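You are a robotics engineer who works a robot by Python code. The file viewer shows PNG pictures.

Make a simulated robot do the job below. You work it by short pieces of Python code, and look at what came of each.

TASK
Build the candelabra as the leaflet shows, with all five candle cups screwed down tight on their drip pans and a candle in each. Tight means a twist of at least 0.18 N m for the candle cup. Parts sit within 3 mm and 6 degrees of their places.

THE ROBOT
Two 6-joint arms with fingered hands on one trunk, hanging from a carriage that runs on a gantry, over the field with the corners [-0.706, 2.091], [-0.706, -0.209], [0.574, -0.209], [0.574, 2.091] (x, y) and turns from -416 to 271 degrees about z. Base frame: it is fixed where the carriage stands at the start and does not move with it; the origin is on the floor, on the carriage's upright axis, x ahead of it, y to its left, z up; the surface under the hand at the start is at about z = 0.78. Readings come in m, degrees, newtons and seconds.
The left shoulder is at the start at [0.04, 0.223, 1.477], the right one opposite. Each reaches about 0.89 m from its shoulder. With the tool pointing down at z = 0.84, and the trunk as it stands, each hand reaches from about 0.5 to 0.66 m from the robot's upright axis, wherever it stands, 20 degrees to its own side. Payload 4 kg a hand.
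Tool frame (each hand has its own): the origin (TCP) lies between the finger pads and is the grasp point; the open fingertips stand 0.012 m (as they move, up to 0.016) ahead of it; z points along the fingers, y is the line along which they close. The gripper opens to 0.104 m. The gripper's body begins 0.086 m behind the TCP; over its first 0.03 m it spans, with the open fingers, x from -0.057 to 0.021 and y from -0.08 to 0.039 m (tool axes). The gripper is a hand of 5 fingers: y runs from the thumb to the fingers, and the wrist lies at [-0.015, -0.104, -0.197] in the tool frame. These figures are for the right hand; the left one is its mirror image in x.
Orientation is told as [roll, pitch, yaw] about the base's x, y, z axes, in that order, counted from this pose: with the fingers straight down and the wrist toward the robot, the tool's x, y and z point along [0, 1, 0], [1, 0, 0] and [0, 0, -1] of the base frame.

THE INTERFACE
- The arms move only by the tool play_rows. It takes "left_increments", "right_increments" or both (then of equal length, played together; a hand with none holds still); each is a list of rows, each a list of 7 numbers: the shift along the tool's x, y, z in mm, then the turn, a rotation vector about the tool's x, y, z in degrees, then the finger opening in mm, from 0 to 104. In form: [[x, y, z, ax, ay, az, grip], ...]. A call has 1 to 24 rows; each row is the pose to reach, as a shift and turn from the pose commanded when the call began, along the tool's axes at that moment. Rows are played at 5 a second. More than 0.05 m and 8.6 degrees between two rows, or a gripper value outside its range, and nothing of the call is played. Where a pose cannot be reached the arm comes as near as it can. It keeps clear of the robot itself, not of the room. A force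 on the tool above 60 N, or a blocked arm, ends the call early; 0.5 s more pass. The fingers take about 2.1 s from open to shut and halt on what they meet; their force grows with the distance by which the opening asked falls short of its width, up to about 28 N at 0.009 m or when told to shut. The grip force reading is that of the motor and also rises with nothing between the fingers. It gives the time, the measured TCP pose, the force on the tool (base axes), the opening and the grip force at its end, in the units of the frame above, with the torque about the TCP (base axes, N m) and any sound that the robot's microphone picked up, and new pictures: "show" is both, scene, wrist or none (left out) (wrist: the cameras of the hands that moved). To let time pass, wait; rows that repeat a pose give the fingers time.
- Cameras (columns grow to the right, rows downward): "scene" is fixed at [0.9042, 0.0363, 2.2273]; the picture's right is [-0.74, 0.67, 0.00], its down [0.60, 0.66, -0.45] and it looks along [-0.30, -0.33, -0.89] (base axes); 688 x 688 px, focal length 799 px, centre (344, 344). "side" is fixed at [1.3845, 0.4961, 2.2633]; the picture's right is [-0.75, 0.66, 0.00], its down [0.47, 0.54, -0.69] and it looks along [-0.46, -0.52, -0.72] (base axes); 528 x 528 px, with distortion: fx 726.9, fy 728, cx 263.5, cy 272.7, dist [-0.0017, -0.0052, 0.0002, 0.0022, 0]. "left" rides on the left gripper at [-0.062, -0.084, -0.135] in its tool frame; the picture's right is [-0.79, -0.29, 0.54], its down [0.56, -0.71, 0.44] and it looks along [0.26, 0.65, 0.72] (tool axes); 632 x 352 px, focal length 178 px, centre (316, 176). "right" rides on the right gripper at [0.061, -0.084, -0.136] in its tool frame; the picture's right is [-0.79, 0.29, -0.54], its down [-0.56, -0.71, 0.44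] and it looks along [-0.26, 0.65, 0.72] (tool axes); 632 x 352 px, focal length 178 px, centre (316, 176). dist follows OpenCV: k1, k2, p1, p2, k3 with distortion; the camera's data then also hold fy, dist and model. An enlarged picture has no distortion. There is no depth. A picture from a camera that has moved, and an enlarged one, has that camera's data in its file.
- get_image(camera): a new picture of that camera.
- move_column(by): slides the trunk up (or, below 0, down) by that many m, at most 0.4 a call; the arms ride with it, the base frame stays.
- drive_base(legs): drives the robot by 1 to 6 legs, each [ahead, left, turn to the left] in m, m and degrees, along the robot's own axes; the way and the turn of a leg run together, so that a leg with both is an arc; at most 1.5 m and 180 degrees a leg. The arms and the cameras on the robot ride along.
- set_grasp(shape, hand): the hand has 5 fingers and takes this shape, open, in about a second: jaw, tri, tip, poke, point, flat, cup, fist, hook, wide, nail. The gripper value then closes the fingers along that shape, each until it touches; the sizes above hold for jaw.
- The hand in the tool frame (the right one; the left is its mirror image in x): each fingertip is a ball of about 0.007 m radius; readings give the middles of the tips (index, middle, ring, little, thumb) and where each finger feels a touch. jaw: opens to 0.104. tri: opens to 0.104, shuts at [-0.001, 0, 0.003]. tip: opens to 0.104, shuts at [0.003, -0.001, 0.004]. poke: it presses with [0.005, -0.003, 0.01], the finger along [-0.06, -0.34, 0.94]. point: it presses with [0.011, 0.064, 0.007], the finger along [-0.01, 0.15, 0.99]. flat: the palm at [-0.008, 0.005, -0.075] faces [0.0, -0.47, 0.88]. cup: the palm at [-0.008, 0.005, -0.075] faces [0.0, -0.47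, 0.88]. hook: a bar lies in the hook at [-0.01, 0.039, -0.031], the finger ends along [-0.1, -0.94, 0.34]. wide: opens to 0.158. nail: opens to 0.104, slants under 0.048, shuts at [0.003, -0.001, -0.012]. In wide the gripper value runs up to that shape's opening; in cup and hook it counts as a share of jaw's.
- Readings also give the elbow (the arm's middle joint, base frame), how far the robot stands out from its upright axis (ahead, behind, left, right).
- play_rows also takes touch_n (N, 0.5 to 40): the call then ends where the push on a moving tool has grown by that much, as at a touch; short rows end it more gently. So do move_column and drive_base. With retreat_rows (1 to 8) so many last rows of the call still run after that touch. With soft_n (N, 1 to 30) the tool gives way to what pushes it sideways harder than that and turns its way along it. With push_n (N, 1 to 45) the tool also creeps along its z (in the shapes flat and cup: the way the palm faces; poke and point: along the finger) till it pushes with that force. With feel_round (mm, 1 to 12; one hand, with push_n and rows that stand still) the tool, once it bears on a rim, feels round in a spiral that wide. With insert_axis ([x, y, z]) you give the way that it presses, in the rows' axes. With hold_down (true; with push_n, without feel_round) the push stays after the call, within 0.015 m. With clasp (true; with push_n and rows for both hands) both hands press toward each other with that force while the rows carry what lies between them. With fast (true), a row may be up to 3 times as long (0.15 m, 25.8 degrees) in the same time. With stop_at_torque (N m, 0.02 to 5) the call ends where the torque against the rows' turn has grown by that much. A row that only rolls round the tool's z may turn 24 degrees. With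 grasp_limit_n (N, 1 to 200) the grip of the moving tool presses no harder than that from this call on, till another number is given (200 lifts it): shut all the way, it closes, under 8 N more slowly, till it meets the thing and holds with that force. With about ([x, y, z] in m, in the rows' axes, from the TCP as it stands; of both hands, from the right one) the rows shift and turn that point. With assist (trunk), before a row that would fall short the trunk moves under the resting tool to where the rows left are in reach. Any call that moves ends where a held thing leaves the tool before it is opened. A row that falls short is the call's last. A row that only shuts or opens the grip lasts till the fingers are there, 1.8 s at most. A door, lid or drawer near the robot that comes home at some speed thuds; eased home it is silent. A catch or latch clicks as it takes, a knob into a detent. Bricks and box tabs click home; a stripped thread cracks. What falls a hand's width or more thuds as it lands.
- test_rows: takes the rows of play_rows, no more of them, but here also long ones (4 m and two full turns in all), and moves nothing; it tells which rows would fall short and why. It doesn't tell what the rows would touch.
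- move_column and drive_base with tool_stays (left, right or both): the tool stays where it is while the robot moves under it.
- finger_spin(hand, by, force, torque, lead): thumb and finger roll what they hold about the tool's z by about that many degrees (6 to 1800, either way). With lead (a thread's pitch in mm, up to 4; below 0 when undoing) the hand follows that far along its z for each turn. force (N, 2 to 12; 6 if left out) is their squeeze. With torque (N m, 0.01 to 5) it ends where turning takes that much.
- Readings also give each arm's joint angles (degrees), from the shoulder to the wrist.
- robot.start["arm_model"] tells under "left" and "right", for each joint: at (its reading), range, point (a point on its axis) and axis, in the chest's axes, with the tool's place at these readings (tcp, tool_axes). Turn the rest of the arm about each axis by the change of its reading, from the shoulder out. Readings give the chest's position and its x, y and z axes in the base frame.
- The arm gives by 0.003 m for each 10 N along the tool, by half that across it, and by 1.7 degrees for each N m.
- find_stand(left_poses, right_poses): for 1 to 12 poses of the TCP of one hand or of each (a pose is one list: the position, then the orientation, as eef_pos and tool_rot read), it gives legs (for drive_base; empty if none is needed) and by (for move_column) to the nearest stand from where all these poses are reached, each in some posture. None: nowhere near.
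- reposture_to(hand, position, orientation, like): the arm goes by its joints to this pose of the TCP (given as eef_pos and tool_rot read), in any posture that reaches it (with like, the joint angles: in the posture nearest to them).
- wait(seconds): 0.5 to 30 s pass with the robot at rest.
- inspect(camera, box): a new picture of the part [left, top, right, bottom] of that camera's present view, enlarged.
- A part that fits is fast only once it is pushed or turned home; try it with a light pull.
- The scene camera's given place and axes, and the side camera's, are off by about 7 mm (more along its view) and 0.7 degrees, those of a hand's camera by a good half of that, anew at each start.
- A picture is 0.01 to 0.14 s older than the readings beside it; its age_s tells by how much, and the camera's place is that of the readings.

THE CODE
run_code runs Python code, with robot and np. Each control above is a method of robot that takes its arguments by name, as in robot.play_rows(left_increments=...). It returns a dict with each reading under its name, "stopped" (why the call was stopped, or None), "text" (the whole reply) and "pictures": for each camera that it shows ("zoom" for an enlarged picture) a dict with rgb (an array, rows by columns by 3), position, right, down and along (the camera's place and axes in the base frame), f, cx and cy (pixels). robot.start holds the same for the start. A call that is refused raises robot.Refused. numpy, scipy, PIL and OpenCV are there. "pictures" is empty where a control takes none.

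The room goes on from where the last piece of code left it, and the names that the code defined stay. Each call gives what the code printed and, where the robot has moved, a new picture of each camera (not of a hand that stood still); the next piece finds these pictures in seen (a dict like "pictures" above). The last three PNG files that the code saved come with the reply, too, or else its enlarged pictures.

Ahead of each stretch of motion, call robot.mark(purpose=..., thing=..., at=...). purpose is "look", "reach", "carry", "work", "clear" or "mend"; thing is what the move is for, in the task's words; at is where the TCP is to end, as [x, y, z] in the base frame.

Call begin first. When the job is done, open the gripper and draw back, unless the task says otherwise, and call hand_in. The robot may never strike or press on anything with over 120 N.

Request:
begin()

```text
The code runs in /workdir/runs/start0.
time_s: 0.0
left_eef_pos: [0.6388, -0.013, 0.988]
left_tool_rot: [0.0, 0.1, 0.0]
left_force: [-0.1, 0.6, -0.1]
left_moment: [0.0, 0.04, 0.02]
left_finger_gap: 0.1035
left_grasp_force: 0.1
left_shape: jaw
left_fingertips: [[-0.0114, 0.0575, 0.0034], [0.0103, 0.0587, 0.0035], [0.0316, 0.0589, -0.0001], [0.0554, 0.0546, -0.0171], [0.0, -0.059, 0.0028]]
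left_joint angles: [31.9, -17.3, 0.0, 58.5, 158.8, 55.0, -169.0]
left_elbow: [0.2359, 0.1194, 1.2163]
right_eef_pos: [0.3621, -0.3788, 1.0989]
right_tool_rot: [0.0, 0.0, 0.0]
right_force: [0.1, -0.2, -0.8]
right_moment: [-0.03, 0.01, -0.01]
right_finger_gap: 0.1037
right_grasp_force: 0.1
right_shape: jaw
right_fingertips: [[0.0103, 0.058, 0.0028], [-0.0101, 0.0596, 0.0042], [-0.0309, 0.0591, -0.0001], [-0.0552, 0.0548, -0.0172], [-0.0001, -0.0595, 0.0022]]
right_joint angles: [-39.1, 68.6, 0.0, 135.0, 16.7, -51.3, 57.4]
right_elbow: [-0.0171, -0.5438, 1.3591]
trunk travel left (down, up): [-0.73, 0.07]
robot x, y, heading: [0.0001, -0.0005, 0.2]
stands out: [0.715, 0.095, 0.292, 0.624]
chest position: [-0.0006, 0.0009, 1.4774]
chest axes: [[1.0, 0.0, 0.0], [0.0, 1.0, 0.0], [0.0, 0.0, 1.0]]
at 0 s; pictures: scene, right, left, side
```

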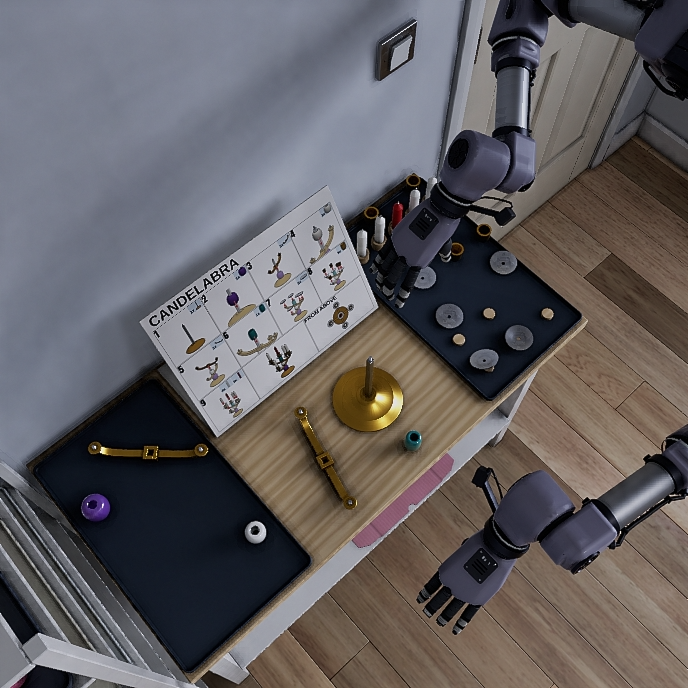

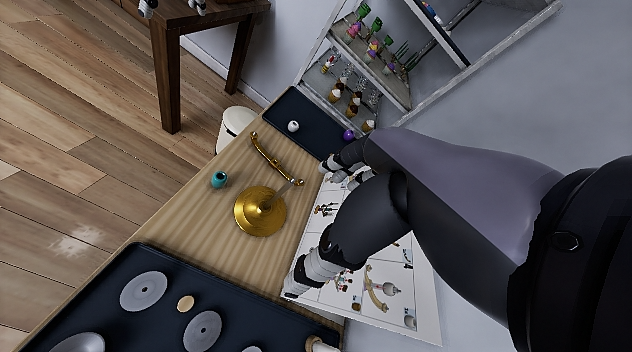

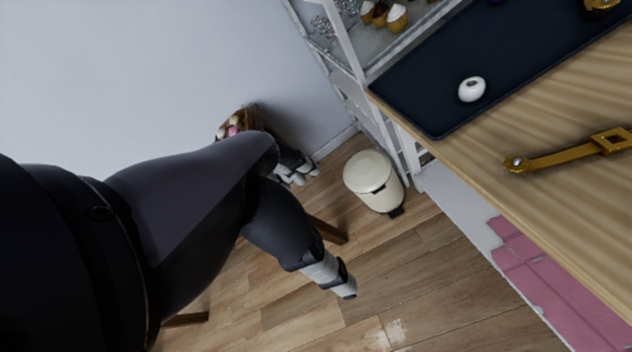

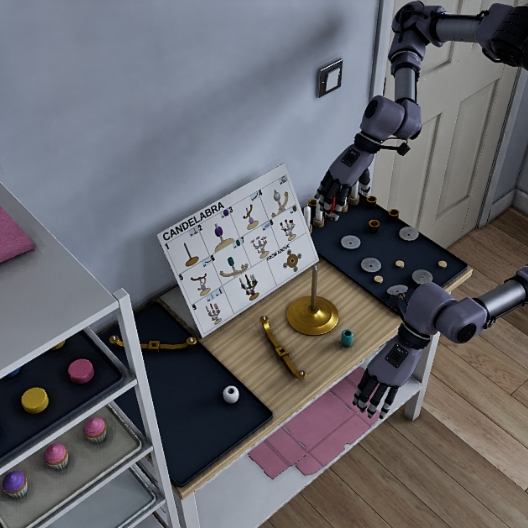

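```python
from PIL import Image
import json
print(robot.start.keys())
print(robot.start['arm_model'])
for k,v in robot.start['pictures'].items():
    print(k,{a:(b if a!='rgb' else b.shape) for a,b in v.items()})
r=robot.inspect(camera='scene',box=[130,180,390,440])
print(r['text'])
print({a:(b if a!='rgb' else b.shape) for a,b in r['pictures']['zoom'].items()})
```

```text
dict_keys(['stopped', 'text', 'time_s', 'left_eef_pos', 'left_tool_rot', 'left_force', 'left_moment', 'left_finger_gap', 'left_grasp_force', 'left_shape', 'left_fingertips', 'left_joint angles', 'left_elbow', 'right_eef_pos', 'right_tool_rot', 'right_force', 'right_moment', 'right_finger_gap', 'right_grasp_force', 'right_shape', 'right_fingertips', 'right_joint angles', 'right_elbow', 'trunk travel left (down, up)', 'robot x, y, heading', 'stands out', 'chest position', 'chest axes', 'pictures', 'arm_model'])
{'left': {'at': [31.9, -17.31, 0.0, 58.46, 158.79, 55.03, -169.05], 'range': [[-66.0, 170.0], [-23.0, 147.0], [0.0, 0.0], [2.0, 144.0], [-164.0, 164.0], [-115.0, 115.0], [-172.0, 172.0]], 'point': [[0.04, 0.1524, 0.0], [0.04, 0.223, 0.0], [0.0921, 0.1923, -0.0837], [0.2393, 0.1206, -0.2629], [0.3365, 0.0975, -0.2896], [0.5344, 0.0034, -0.2912], [0.5675, 0.0034, -0.3351]], 'axis': [[0.0, -1.0, 0.0], [0.8489, 0.0, 0.5285], [0.0, 0.0, 0.0], [-0.1573, -0.9547, 0.2526], [-0.9875, 0.1557, -0.0264], [0.1517, 0.9818, 0.1144], [-0.6018, -0.0001, 0.7987]], 'slides': [False, False, False, False, False, False, False], 'tcp': [0.6388, -0.0116, -0.4884], 'tool_axes': [[0.0, 1.0, 0.0], [1.0, 0.0, -0.0001], [-0.0001, 0.0, -1.0]]}, 'right': {'at': [-39.06, 68.63, 0.0, 134.98, 16.69, -51.35, 57.44], 'range': [[-66.0, 170.0], [-23.0, 147.0], [0.0, 0.0], [2.0, 144.0], [-164.0, 164.0], [-115.0, 115.0], [-172.0, 172.0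]], 'point': [[0.04, -0.1523, 0.0], [0.04, -0.223, 0.0], [0.0163, -0.3191, -0.0292], [-0.0155, -0.5435, -0.1164], [0.0665, -0.4983, -0.1602], [0.2581, -0.3937, -0.1801], [0.2912, -0.3937, -0.224]], 'axis': [[0.0, -1.0, 0.0], [-0.7764, 0.0, 0.6302], [0.0, 0.0, 0.0], [0.5869, -0.3643, 0.7231], [0.7115, 0.6583, -0.2458], [0.6732, -0.5381, 0.5072], [0.6018, 0.0001, -0.7986]], 'slides': [False, False, False, False, False, False, False], 'tcp': [0.3625, -0.3787, -0.3774], 'tool_axes': [[-0.0001, 1.0, 0.0001], [1.0, 0.0001, 0.0], [0.0, 0.0001, -1.0]]}}
scene {'position': array([0.9042, 0.0363, 2.2273]), 'right': array([-0.7426,  0.6697,  0.    ]), 'down': array([ 0.5991,  0.6644, -0.4469]), 'along': array([-0.2993, -0.3319, -0.8946]), 'f': 799.4, 'cx': 344.0, 'cy': 344.0, 'age_s': 0.114, 'rgb': (688, 688, 3)}
right {'position': array([ 0.2779, -0.3172,  1.2331]), 'right': array([ 0.2891, -0.7878,  0.5439]), 'down': array([-0.7045, -0.5598, -0.4364]), 'along': array([ 0.6483, -0.257 , -0.7168]), 'f': 177.5, 'cx': 316.0, 'cy': 176.0, 'age_s': 0.123, 'rgb': (352, 632, 3)}
left {'position': array([ 0.5554, -0.0746,  1.125 ]), 'right': array([-0.2899, -0.7881, -0.5429]), 'down': array([-0.7056,  0.5592, -0.4351]), 'along': array([ 0.6466,  0.2569, -0.7182]), 'f': 177.5, 'cx': 316.0, 'cy': 176.0, 'age_s': 0.103, 'rgb': (352, 632, 3)}
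side {'position': array([1.3845, 0.4961, 2.2633]), 'right': array([-0.7532,  0.6578,  0.    ]), 'down': array([ 0.473 ,  0.5416, -0.6949]), 'along': array([-0.4571, -0.5234, -0.7191]), 'f': 726.9, 'cx': 263.5, 'cy': 272.7, 'fy': 728.0, 'dist': array([-0.0017, -0.0052,  0.0002,  0.0022,  0.    ]), 'model': 'radial', 'age_s': 0.109, 'rgb': (528, 528, 3)}
2.65 times; it has an f, cx and cy of its own
{'position': array([0.9042, 0.0363, 2.2273]), 'right': array([-0.7426,  0.6697,  0.    ]), 'down': array([ 0.5991,  0.6644, -0.4469]), 'along': array([-0.2993, -0.3319, -0.8946]), 'f': 2115.4, 'cx': 566.3, 'cy': 434.0, 'age_s': 0.114, 'rgb': (688, 688, 3)}
at 0 s; pictures: 002_zoom.png
```

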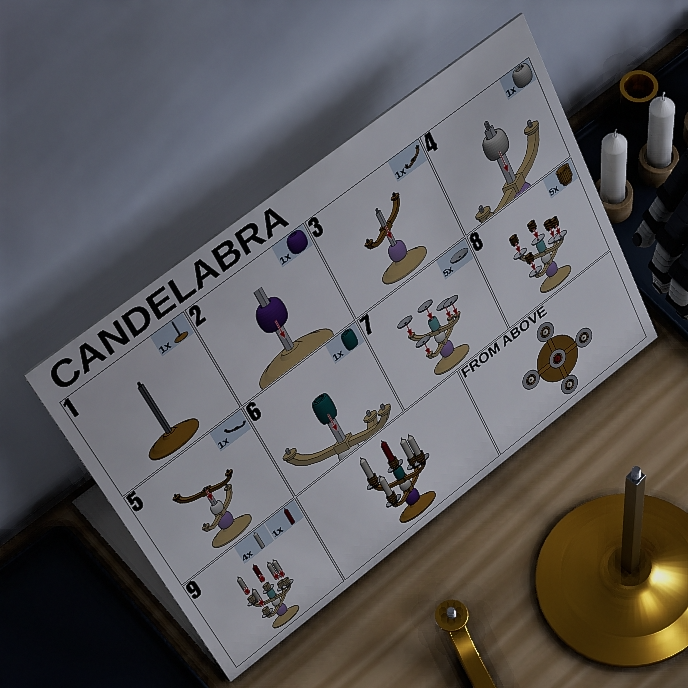

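```python
import cv2
def zoom(cam,box):
    r=robot.inspect(camera=cam,box=[int(b) for b in box])
    return r['pictures']['zoom']
def ray(p,u,v):
    d=p['along']+p['right']*(u-p['cx'])/p['f']+p['down']*(v-p['cy'])/p.get('fy',p['f'])
    return d/np.linalg.norm(d)
def onz(p,u,v,z):
    d=ray(p,u,v); t=(z-p['position'][2])/d[2]
    return p['position']+t*d
def proj(p,X):
    X=np.asarray(X,float)-p['position']
    zc=X@p['along']
    return np.stack([p['cx']+p['f']*(X@p['right'])/zc, p['cy']+p.get('fy',p['f'])*(X@p['down'])/zc],-1)
def save(a,name,s=1):
    im=Image.fromarray(np.asarray(a).astype(np.uint8))
    if s!=1: im=im.resize((int(im.width*s),int(im.height*s)),Image.LANCZOS)
    im.save(name)
# mosaic at 6x
S=6
def mosaic(cam,x0,y0,nx,ny,w=114):
    rows=[]
    for j in range(ny):
        rows.append(np.hstack([zoom(cam,[x0+i*w,y0+j*w,x0+(i+1)*w,y0+(j+1)*w])['rgb'] for i in range(nx)]))
    return np.vstack(rows)
M=mosaic('scene',130,180,3,3)
print(M.shape)
k=688/114
cor=np.array([[25,376],[521,13],[658,335],[234,681]])/2.646+0
cor=cor*k
Wd,Hd=1800,1280
H=cv2.getPerspectiveTransform(cor.astype(np.float32),np.float32([[0,0],[Wd,0],[Wd,Hd],[0,Hd]]))
L=cv2.warpPerspective(M,H,(Wd,Hd),flags=cv2.INTER_CUBIC)
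L=np.clip(L.astype(float)*1.7,0,255)
save(L,'leaf.png')
```

```text
(2064, 2064, 3)
at 0 s; pictures: leaf.png
```

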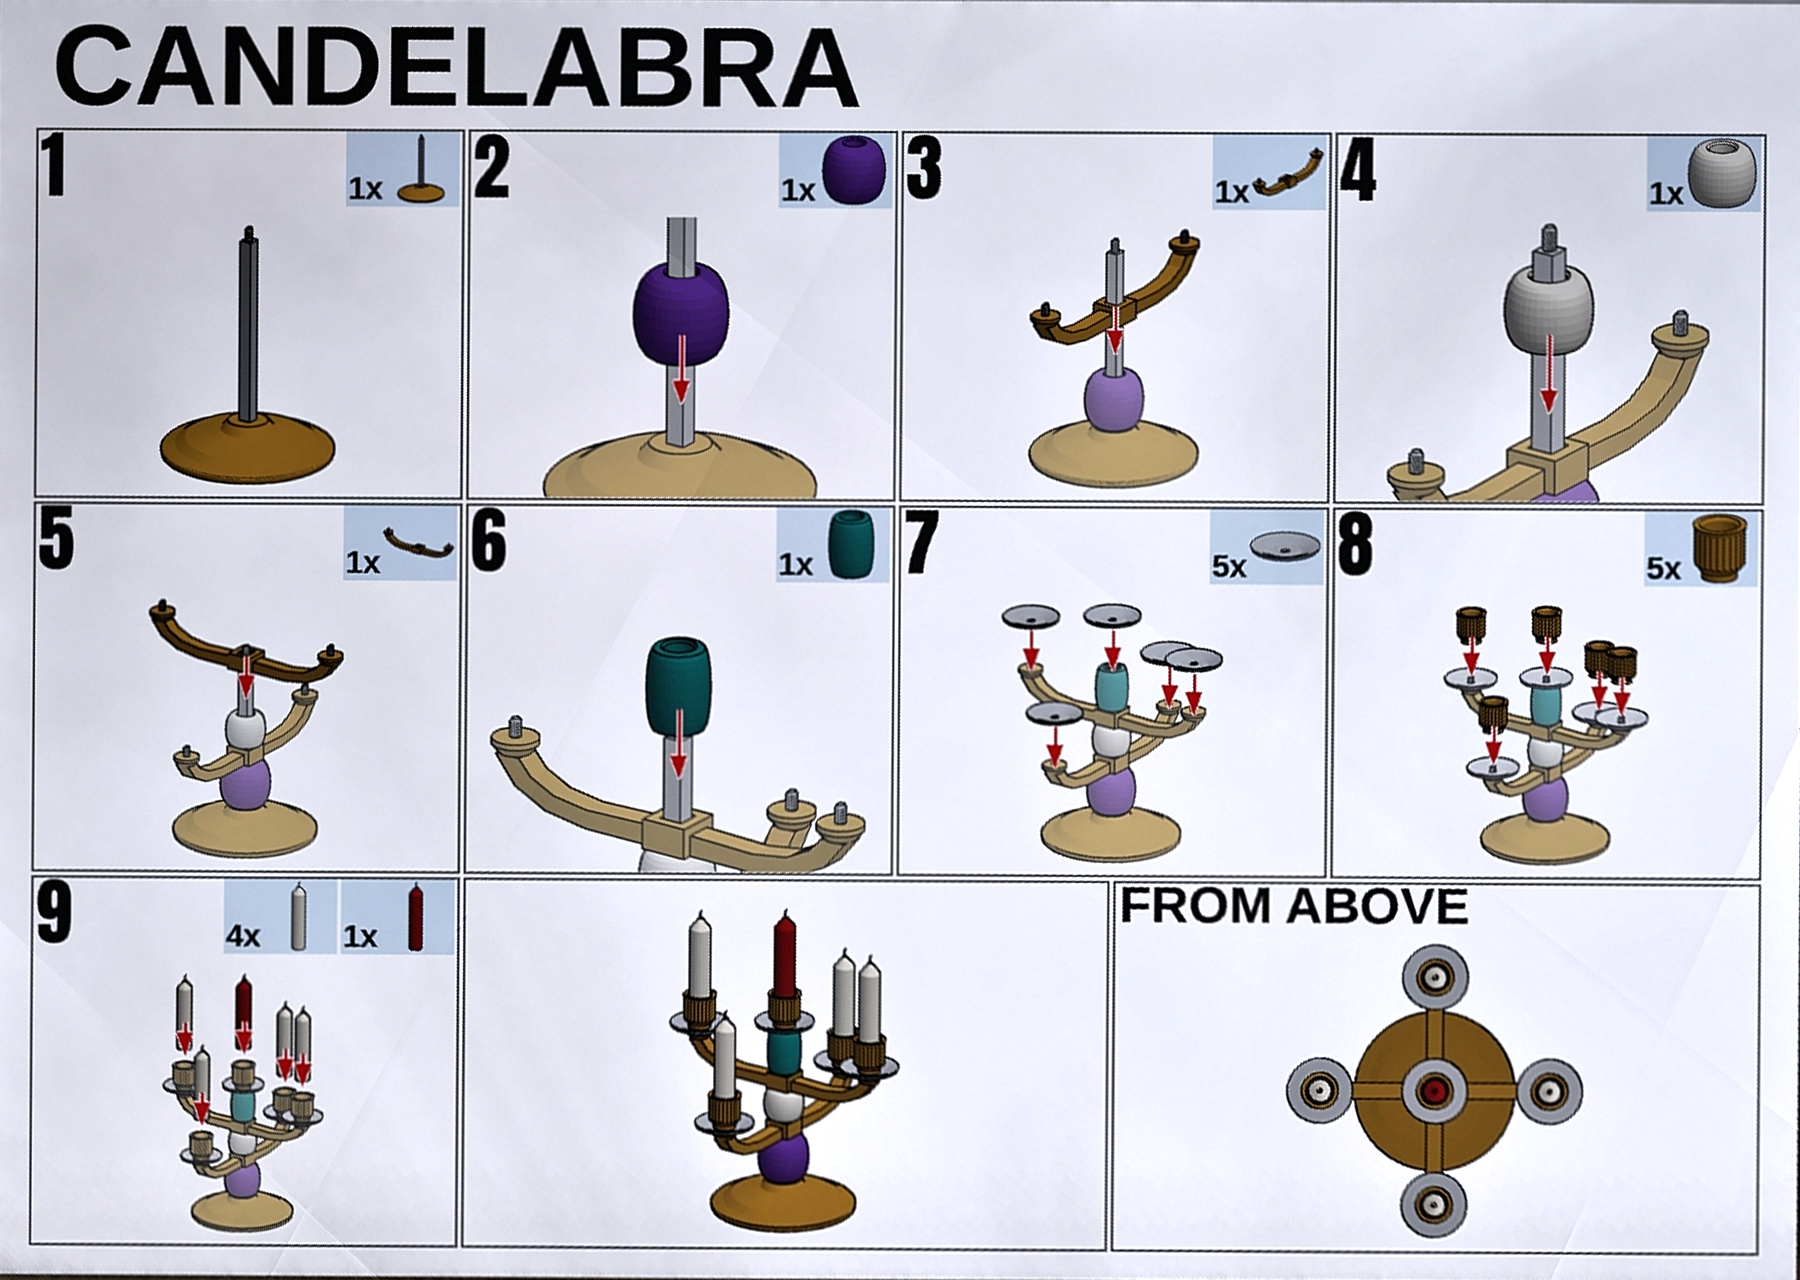

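```python
M=mosaic('scene',350,165,2,2,120); save(M,'a.png')
M=mosaic('scene',270,335,2,2,100); save(M,'b.png')
M=mosaic('scene',60,400,2,2,110); save(M,'c.png')
```

```text
at 0 s; pictures: a.png, b.png, c.png
```

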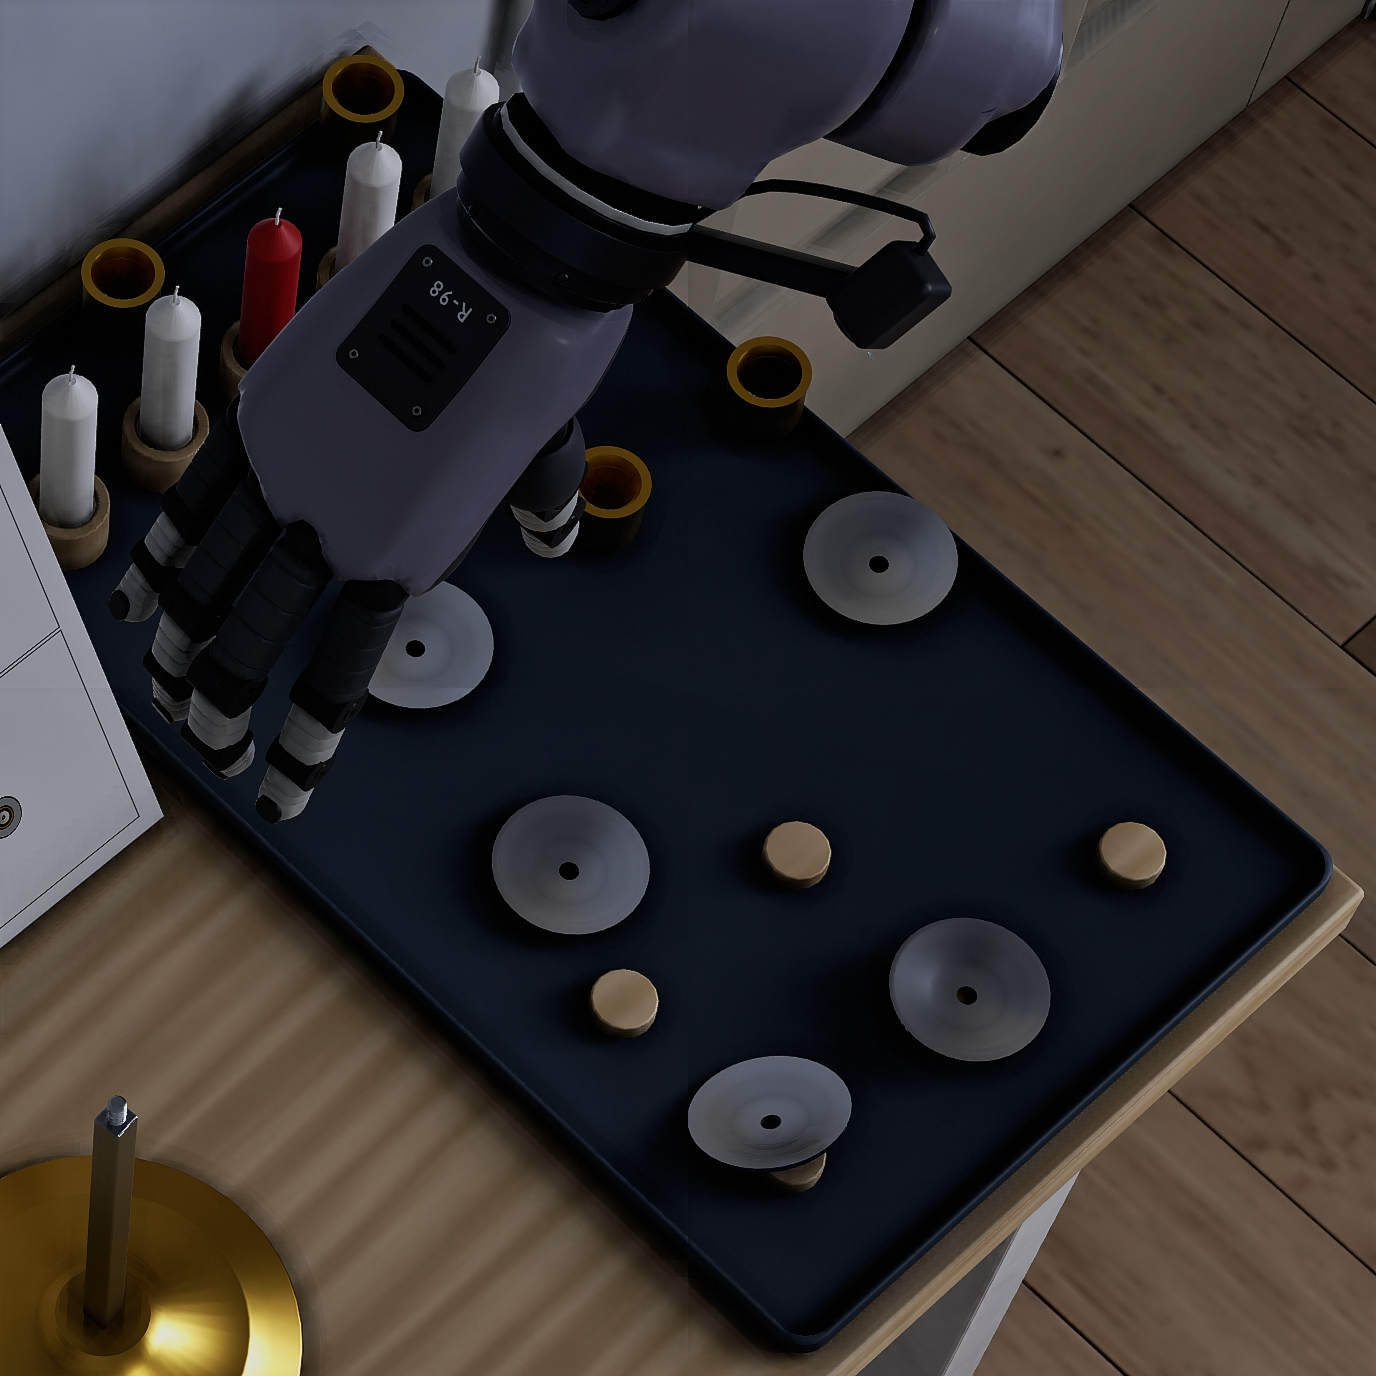

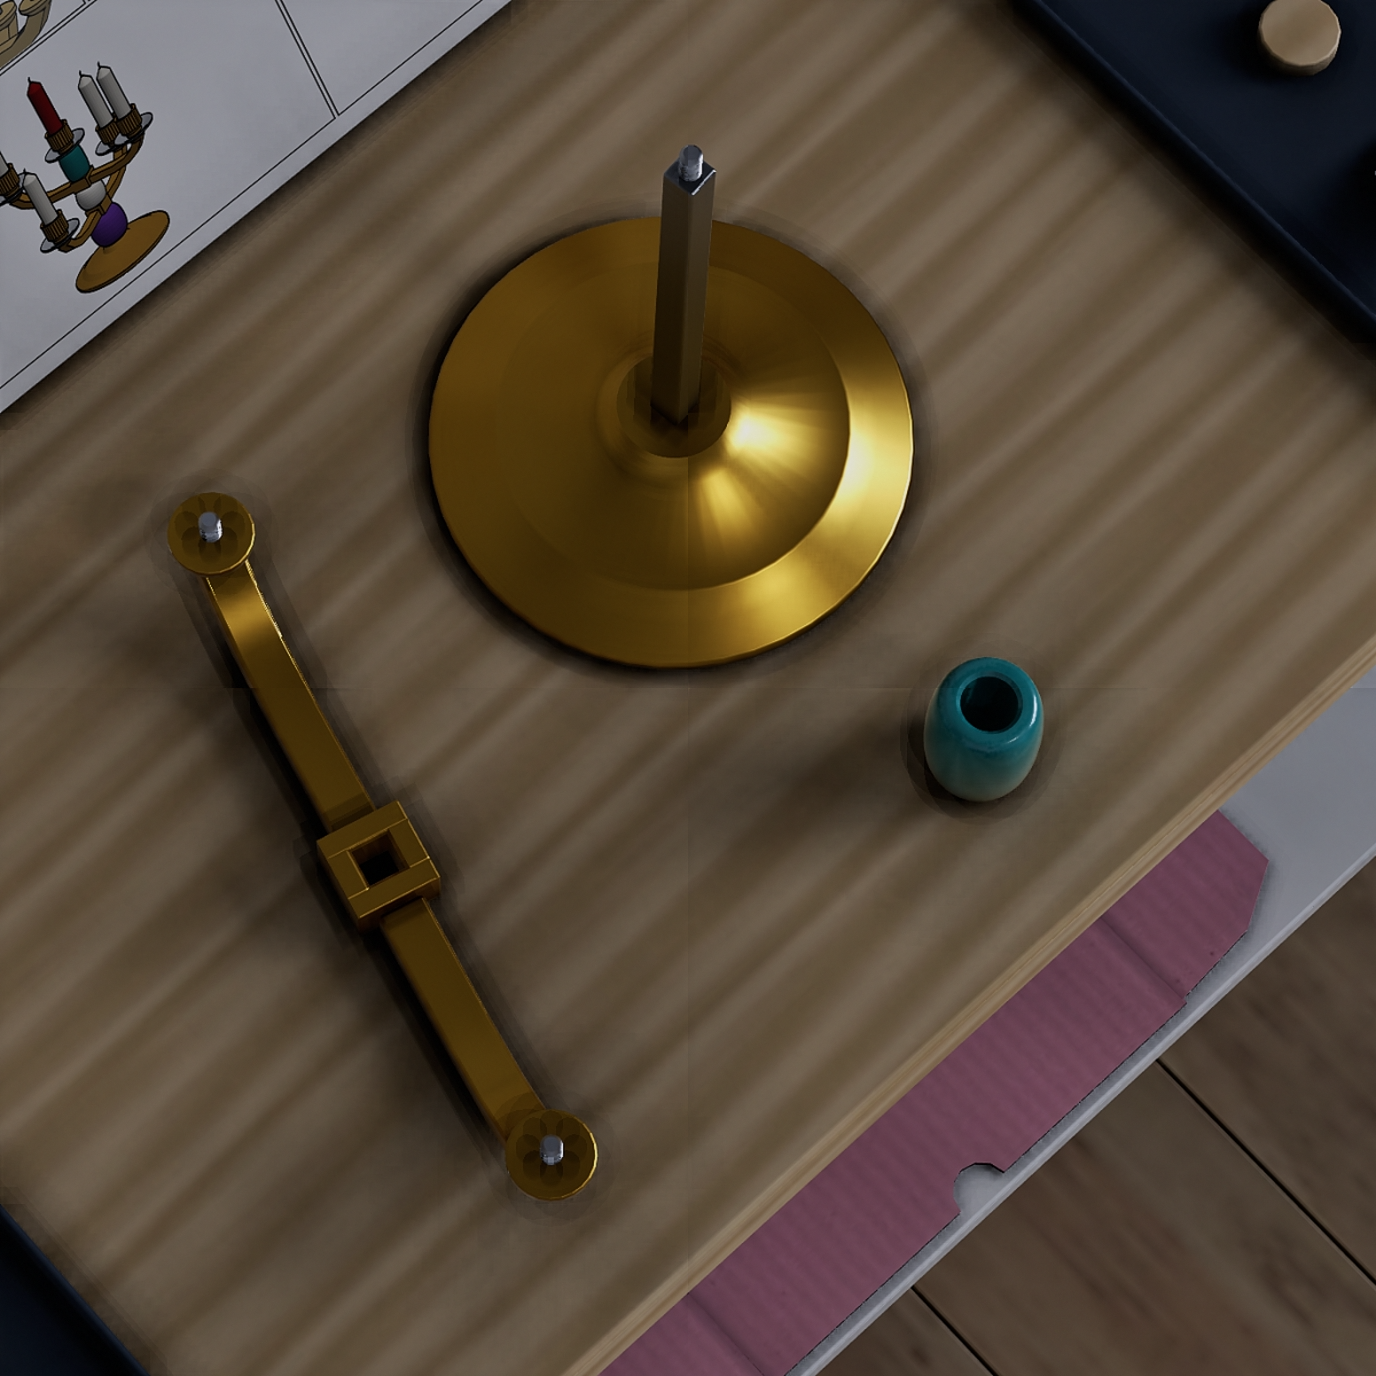

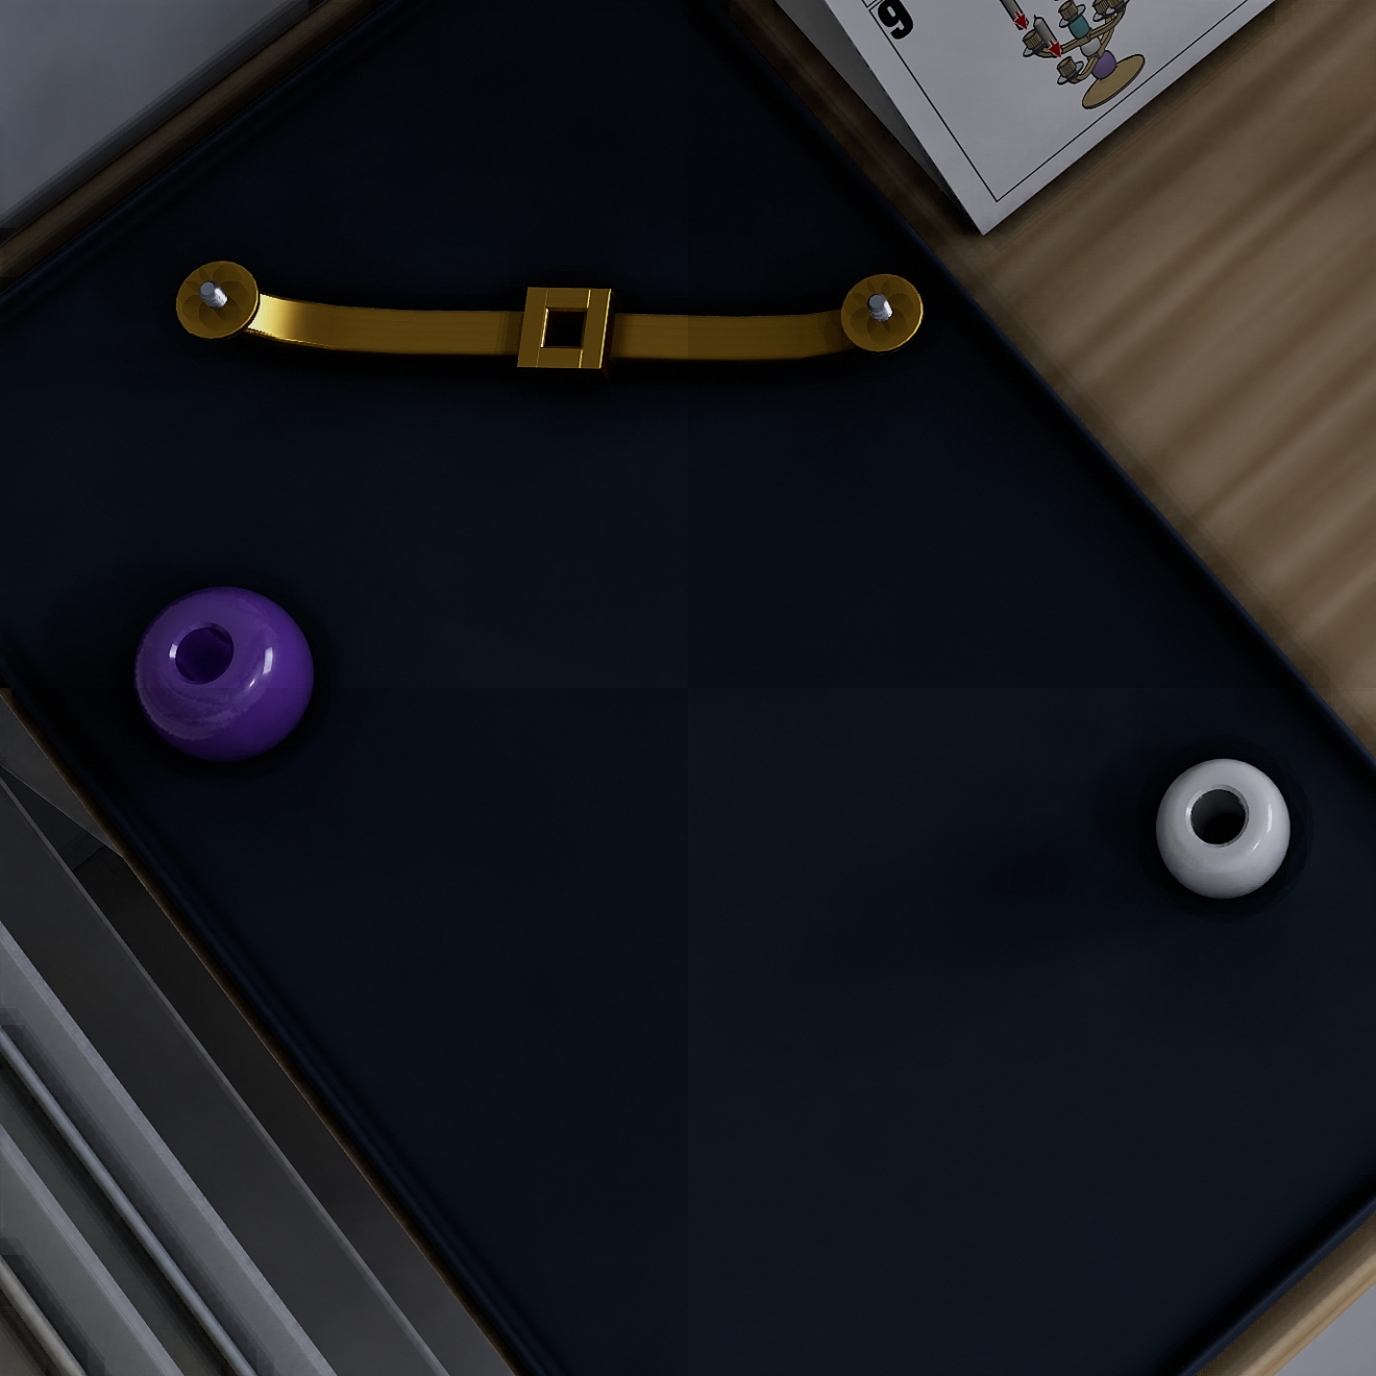

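```python
M=mosaic('side',300,170,2,2,88); save(M,'a.png')
M=mosaic('side',210,250,2,2,88); save(M,'b.png')
z=zoom('right',[0,230,320,352]); save(z['rgb'],'c.png',2)
```

```text
at 0 s; pictures: a.png, b.png, c.png
```

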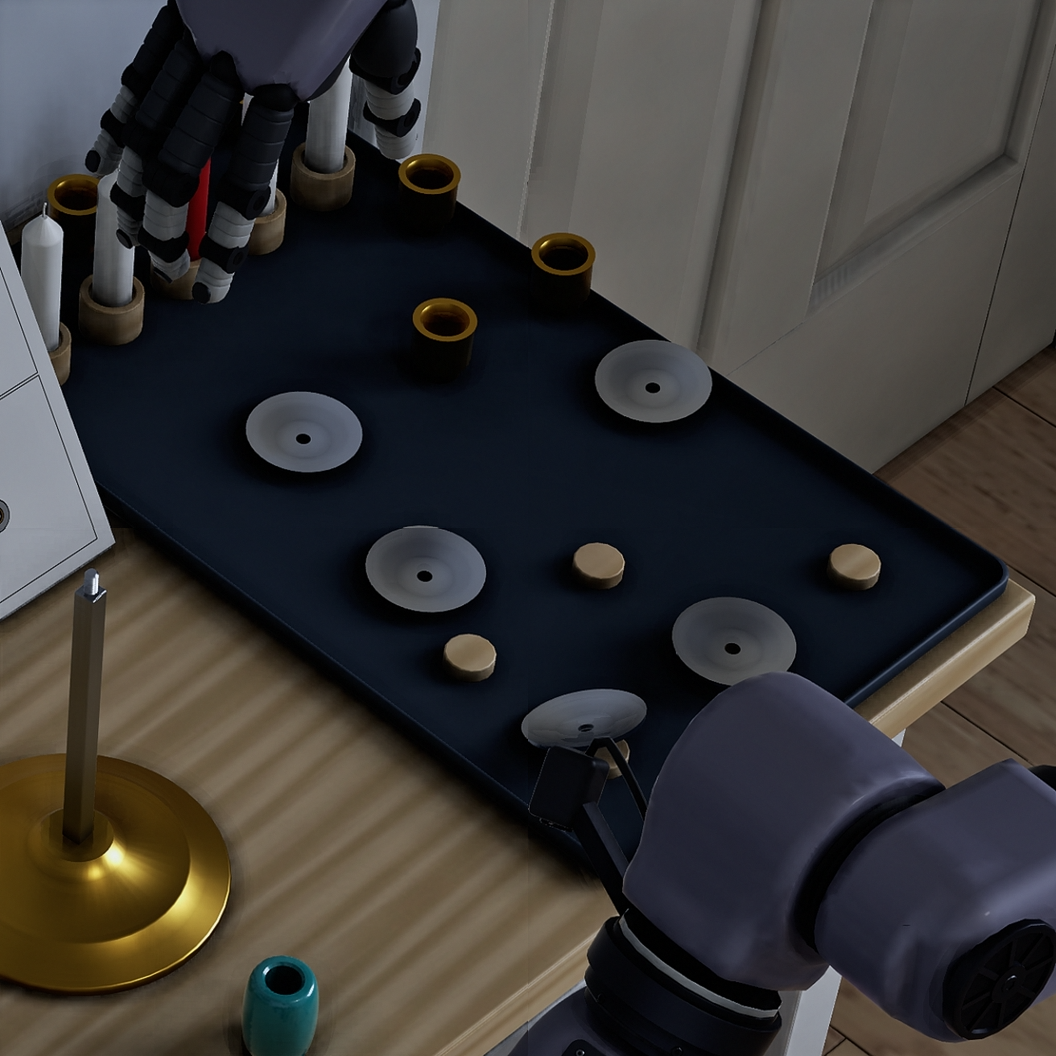

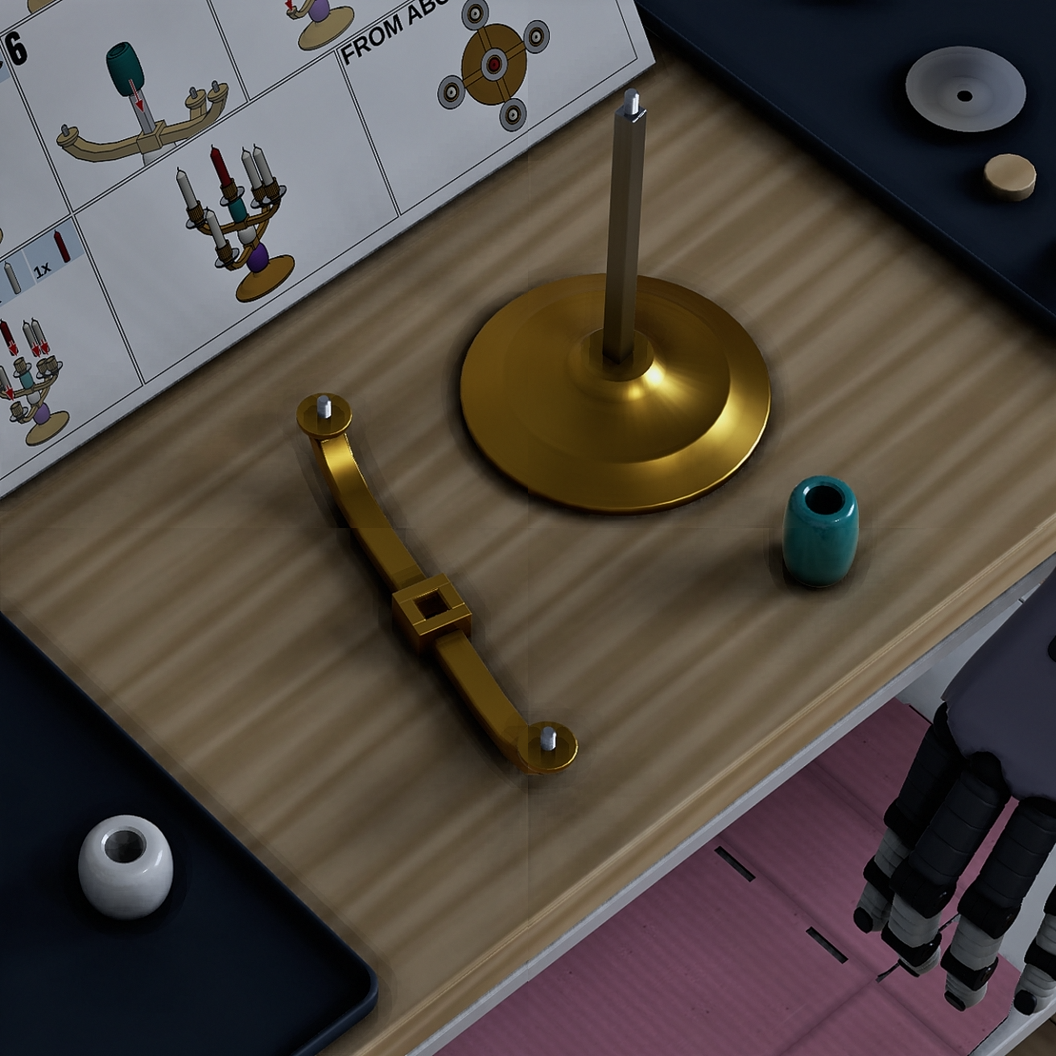

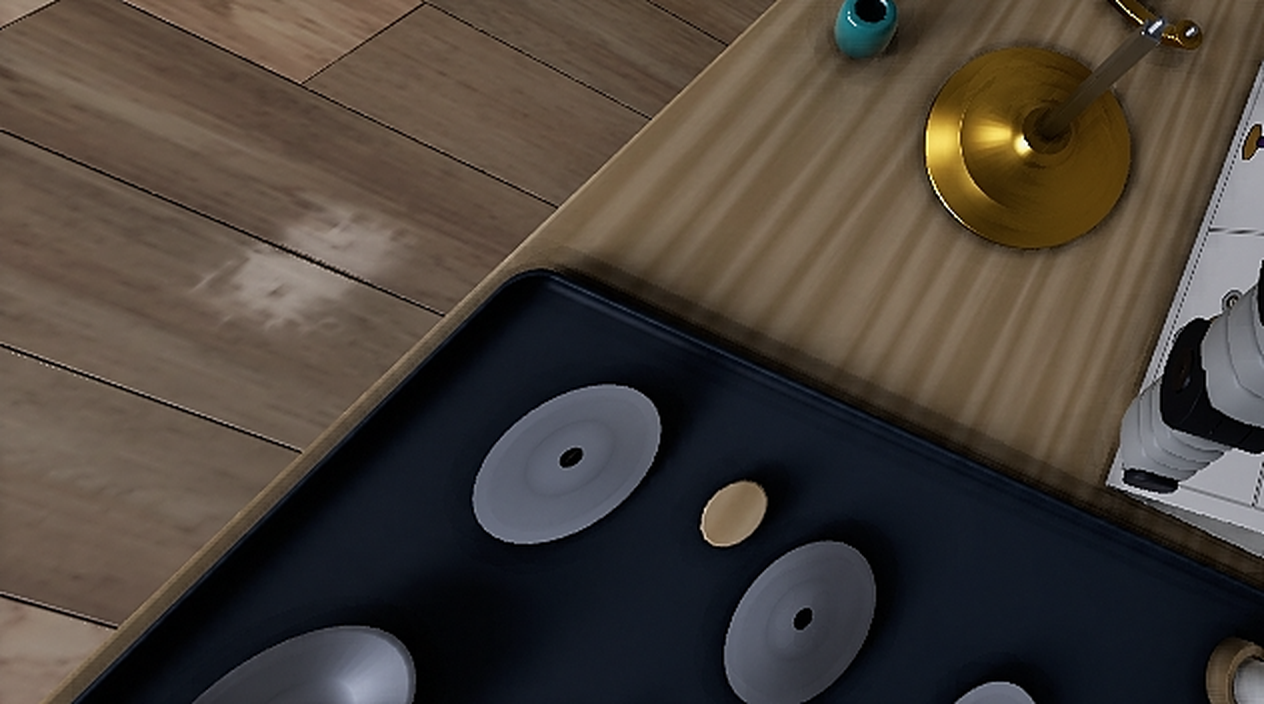

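```python
def view(cam,x0,y0,nx,ny,w):
    rows=[];p0=None
    for j in range(ny):
        r=[]
        for i in range(nx):
            z=zoom(cam,[x0+i*w,y0+j*w,x0+(i+1)*w,y0+(j+1)*w])
            if p0 is None: p0=dict(z)
            r.append(z['rgb'])
        rows.append(np.hstack(r))
    p0['rgb']=np.vstack(rows); p0['cam']=cam
    return p0
Sa=view('scene',350,165,2,2,120); Sb=view('scene',270,335,2,2,100); Sc=view('scene',60,400,2,2,110)
Da=view('side',300,170,2,2,88); Db=view('side',210,250,2,2,88); Dc=view('side',90,300,2,1,88)
print({k:v for k,v in Da.items() if k!='rgb'})
def tri(obs):
    A=np.zeros((3,3));b=np.zeros(3)
    for p,u,v in obs:
        d=ray(p,u,v);P=np.eye(3)-np.outer(d,d);A+=P;b+=P@p['position']
    X=np.linalg.solve(A,b)
    return X,[np.linalg.norm(np.cross(X-p['position'],ray(p,u,v))) for p,u,v in obs]
np.set_printoptions(precision=4,suppress=True,linewidth=160)
pts={'stem':[(Sb,691,152),(Db,632,94)],
'A1':[(Sb,210,519),(Db,324,400)],'A2':[(Sb,552,1143),(Db,548,733)],'Ahub':[(Sb,378,861),(Db,432,603)],
'teal':[(Sb,990,701),(Db,823,499)],'white':[(Sc,1218,816),(Db,124,845)],
'p1':[(Sa,415,648),(Da,303,438)],'p2':[(Sa,878,564),(Da,652,387)],'p3':[(Sa,569,871),(Da,425,576)],'p4':[(Sa,967,995),(Da,732,648)],'p5':[(Sa,771,1122),(Da,586,727)],
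'k1':[(Sa,797,850),(Da,598,561)],'k2':[(Sa,1133,850),(Da,854,562)],'k3':[(Sa,624,999),(Da,470,653)],
'c1':[(Sa,769,372),(Da,563,254)],'c2':[(Sa,608,483),(Da,445,319)],'cand1':[(Sa,72,367),(Da,45,203)]}
for k,o in pts.items():
    X,e=tri(o); print(k,X,np.array(e), onz(*o[0],0.78))
save(Dc['rgb'],'a.png')
```

```text
{'position': array([1.3845, 0.4961, 2.2633]), 'right': array([-0.7532,  0.6578,  0.    ]), 'down': array([ 0.473 ,  0.5416, -0.6949]), 'along': array([-0.4571, -0.5234, -0.7191]), 'f': 4365.7, 'cx': -219.3, 'cy': 615.8, 'age_s': 0.109, 'cam': 'side'}
stem [ 0.47   -0.3677  0.9932] [0.0066 0.0066] [ 0.4003 -0.4433  0.78  ]
A1 [ 0.5895 -0.4227  0.8453] [0.007 0.007] [ 0.5794 -0.4501  0.78  ]
A2 [ 0.6347 -0.2352  0.8395] [0.0073 0.0073] [ 0.6282 -0.2526  0.78  ]
Ahub [ 0.6133 -0.3275  0.8169] [0.0074 0.0074] [ 0.6107 -0.3428  0.78  ]
teal [ 0.4684 -0.2448  0.844 ] [0.0076 0.0076] [ 0.4537 -0.2636  0.78  ]
white [ 0.7925 -0.3103  0.8307] [0.0069 0.0069] [ 0.7932 -0.3284  0.78  ]
p1 [ 0.2069 -0.4847  0.8201] [0.0081 0.0081] [ 0.1929 -0.5055  0.78  ]
p2 [ 0.0582 -0.3967  0.823 ] [0.0091 0.0091] [ 0.0395 -0.4162  0.78  ]
p3 [ 0.2287 -0.3849  0.8166] [0.0084 0.0084] [ 0.2174 -0.4019  0.78  ]
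p4 [ 0.1644 -0.2568  0.8241] [0.009 0.009] [ 0.1483 -0.2723  0.78  ]
p5 [ 0.249  -0.2691  0.822 ] [0.0087 0.0087] [ 0.2361 -0.2845  0.78  ]
k1 [ 0.1651 -0.3359  0.821 ] [0.0087 0.0087] [ 0.1503 -0.3529  0.78  ]
k2 [ 0.077  -0.2571  0.821 ] [0.0093 0.0093] [ 0.0605 -0.272   0.78  ]
k3 [ 0.2513 -0.3362  0.8188] [0.0085 0.0085] [ 0.2397 -0.3526  0.78  ]
c1 [ 0.0457 -0.4696  0.853 ] [0.0087 0.0087] [ 0.0071 -0.5026  0.78  ]
c2 [ 0.1236 -0.4751  0.8533] [0.0084 0.0084] [ 0.0884 -0.5085  0.78  ]
cand1 [ 0.2683 -0.6042  0.9256] [0.007 0.007] [ 0.2022 -0.6817  0.78  ]
at 0 s; pictures: a.png
```

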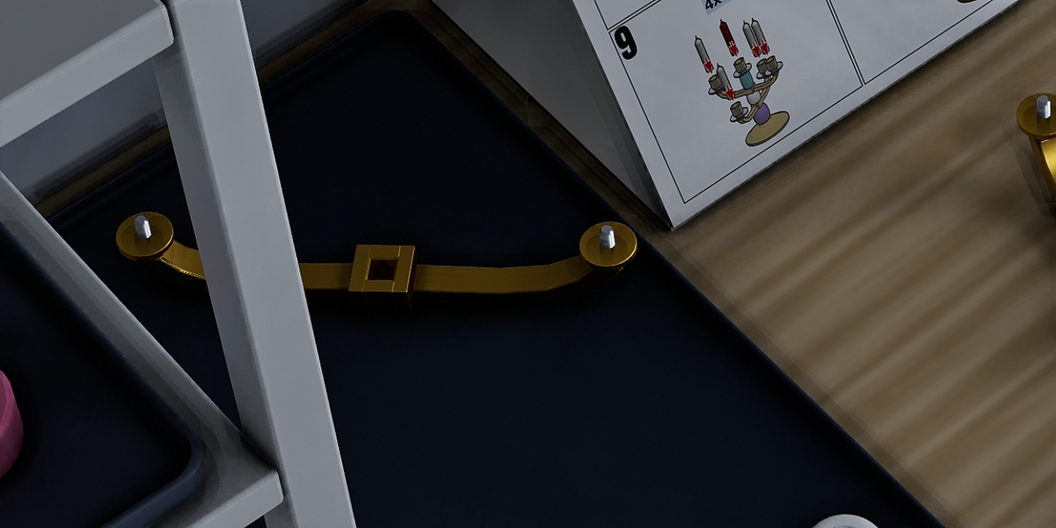

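```python
import time
def view(cam,x0,y0,nx,ny,w,h=None):
    h=h or w
    rows=[];p0=None
    for j in range(ny):
        r=[]
        for i in range(nx):
            z=zoom(cam,[x0+i*w,y0+j*h,x0+(i+1)*w,y0+(j+1)*h])
            if p0 is None: p0=dict(z)
            r.append(z['rgb'])
        rows.append(np.hstack(r))
    p0['rgb']=np.vstack(rows); p0['cam']=cam
    return p0
Ra=view('right',200,100,2,2,79,79); print(Ra['rgb'].shape,Ra['f'],Ra['cx'],Ra['cy'],Ra['position']); save(Ra['rgb'],'a.png')
Rb=view('right',100,242,2,1,110,110); print(Rb['rgb'].shape,Rb['f'],Rb['cx'],Rb['cy'],Rb['position']); save(Rb['rgb'],'b.png')
La=view('left',448,0,2,2,92,92); print(La['rgb'].shape,La['f'],La['cx'],La['cy'],La['position']); save(La['rgb'],'c.png')
```

```text
(704, 1264, 3) 790.9 656.9 338.6 [ 0.2779 -0.3172  1.2331]
(352, 1264, 3) 568.0 831.2 -211.2 [ 0.2779 -0.3172  1.2331]
(704, 1264, 3) 679.1 -365.0 673.4 [ 0.5554 -0.0746  1.125 ]
at 0 s; pictures: a.png, b.png, c.png
```

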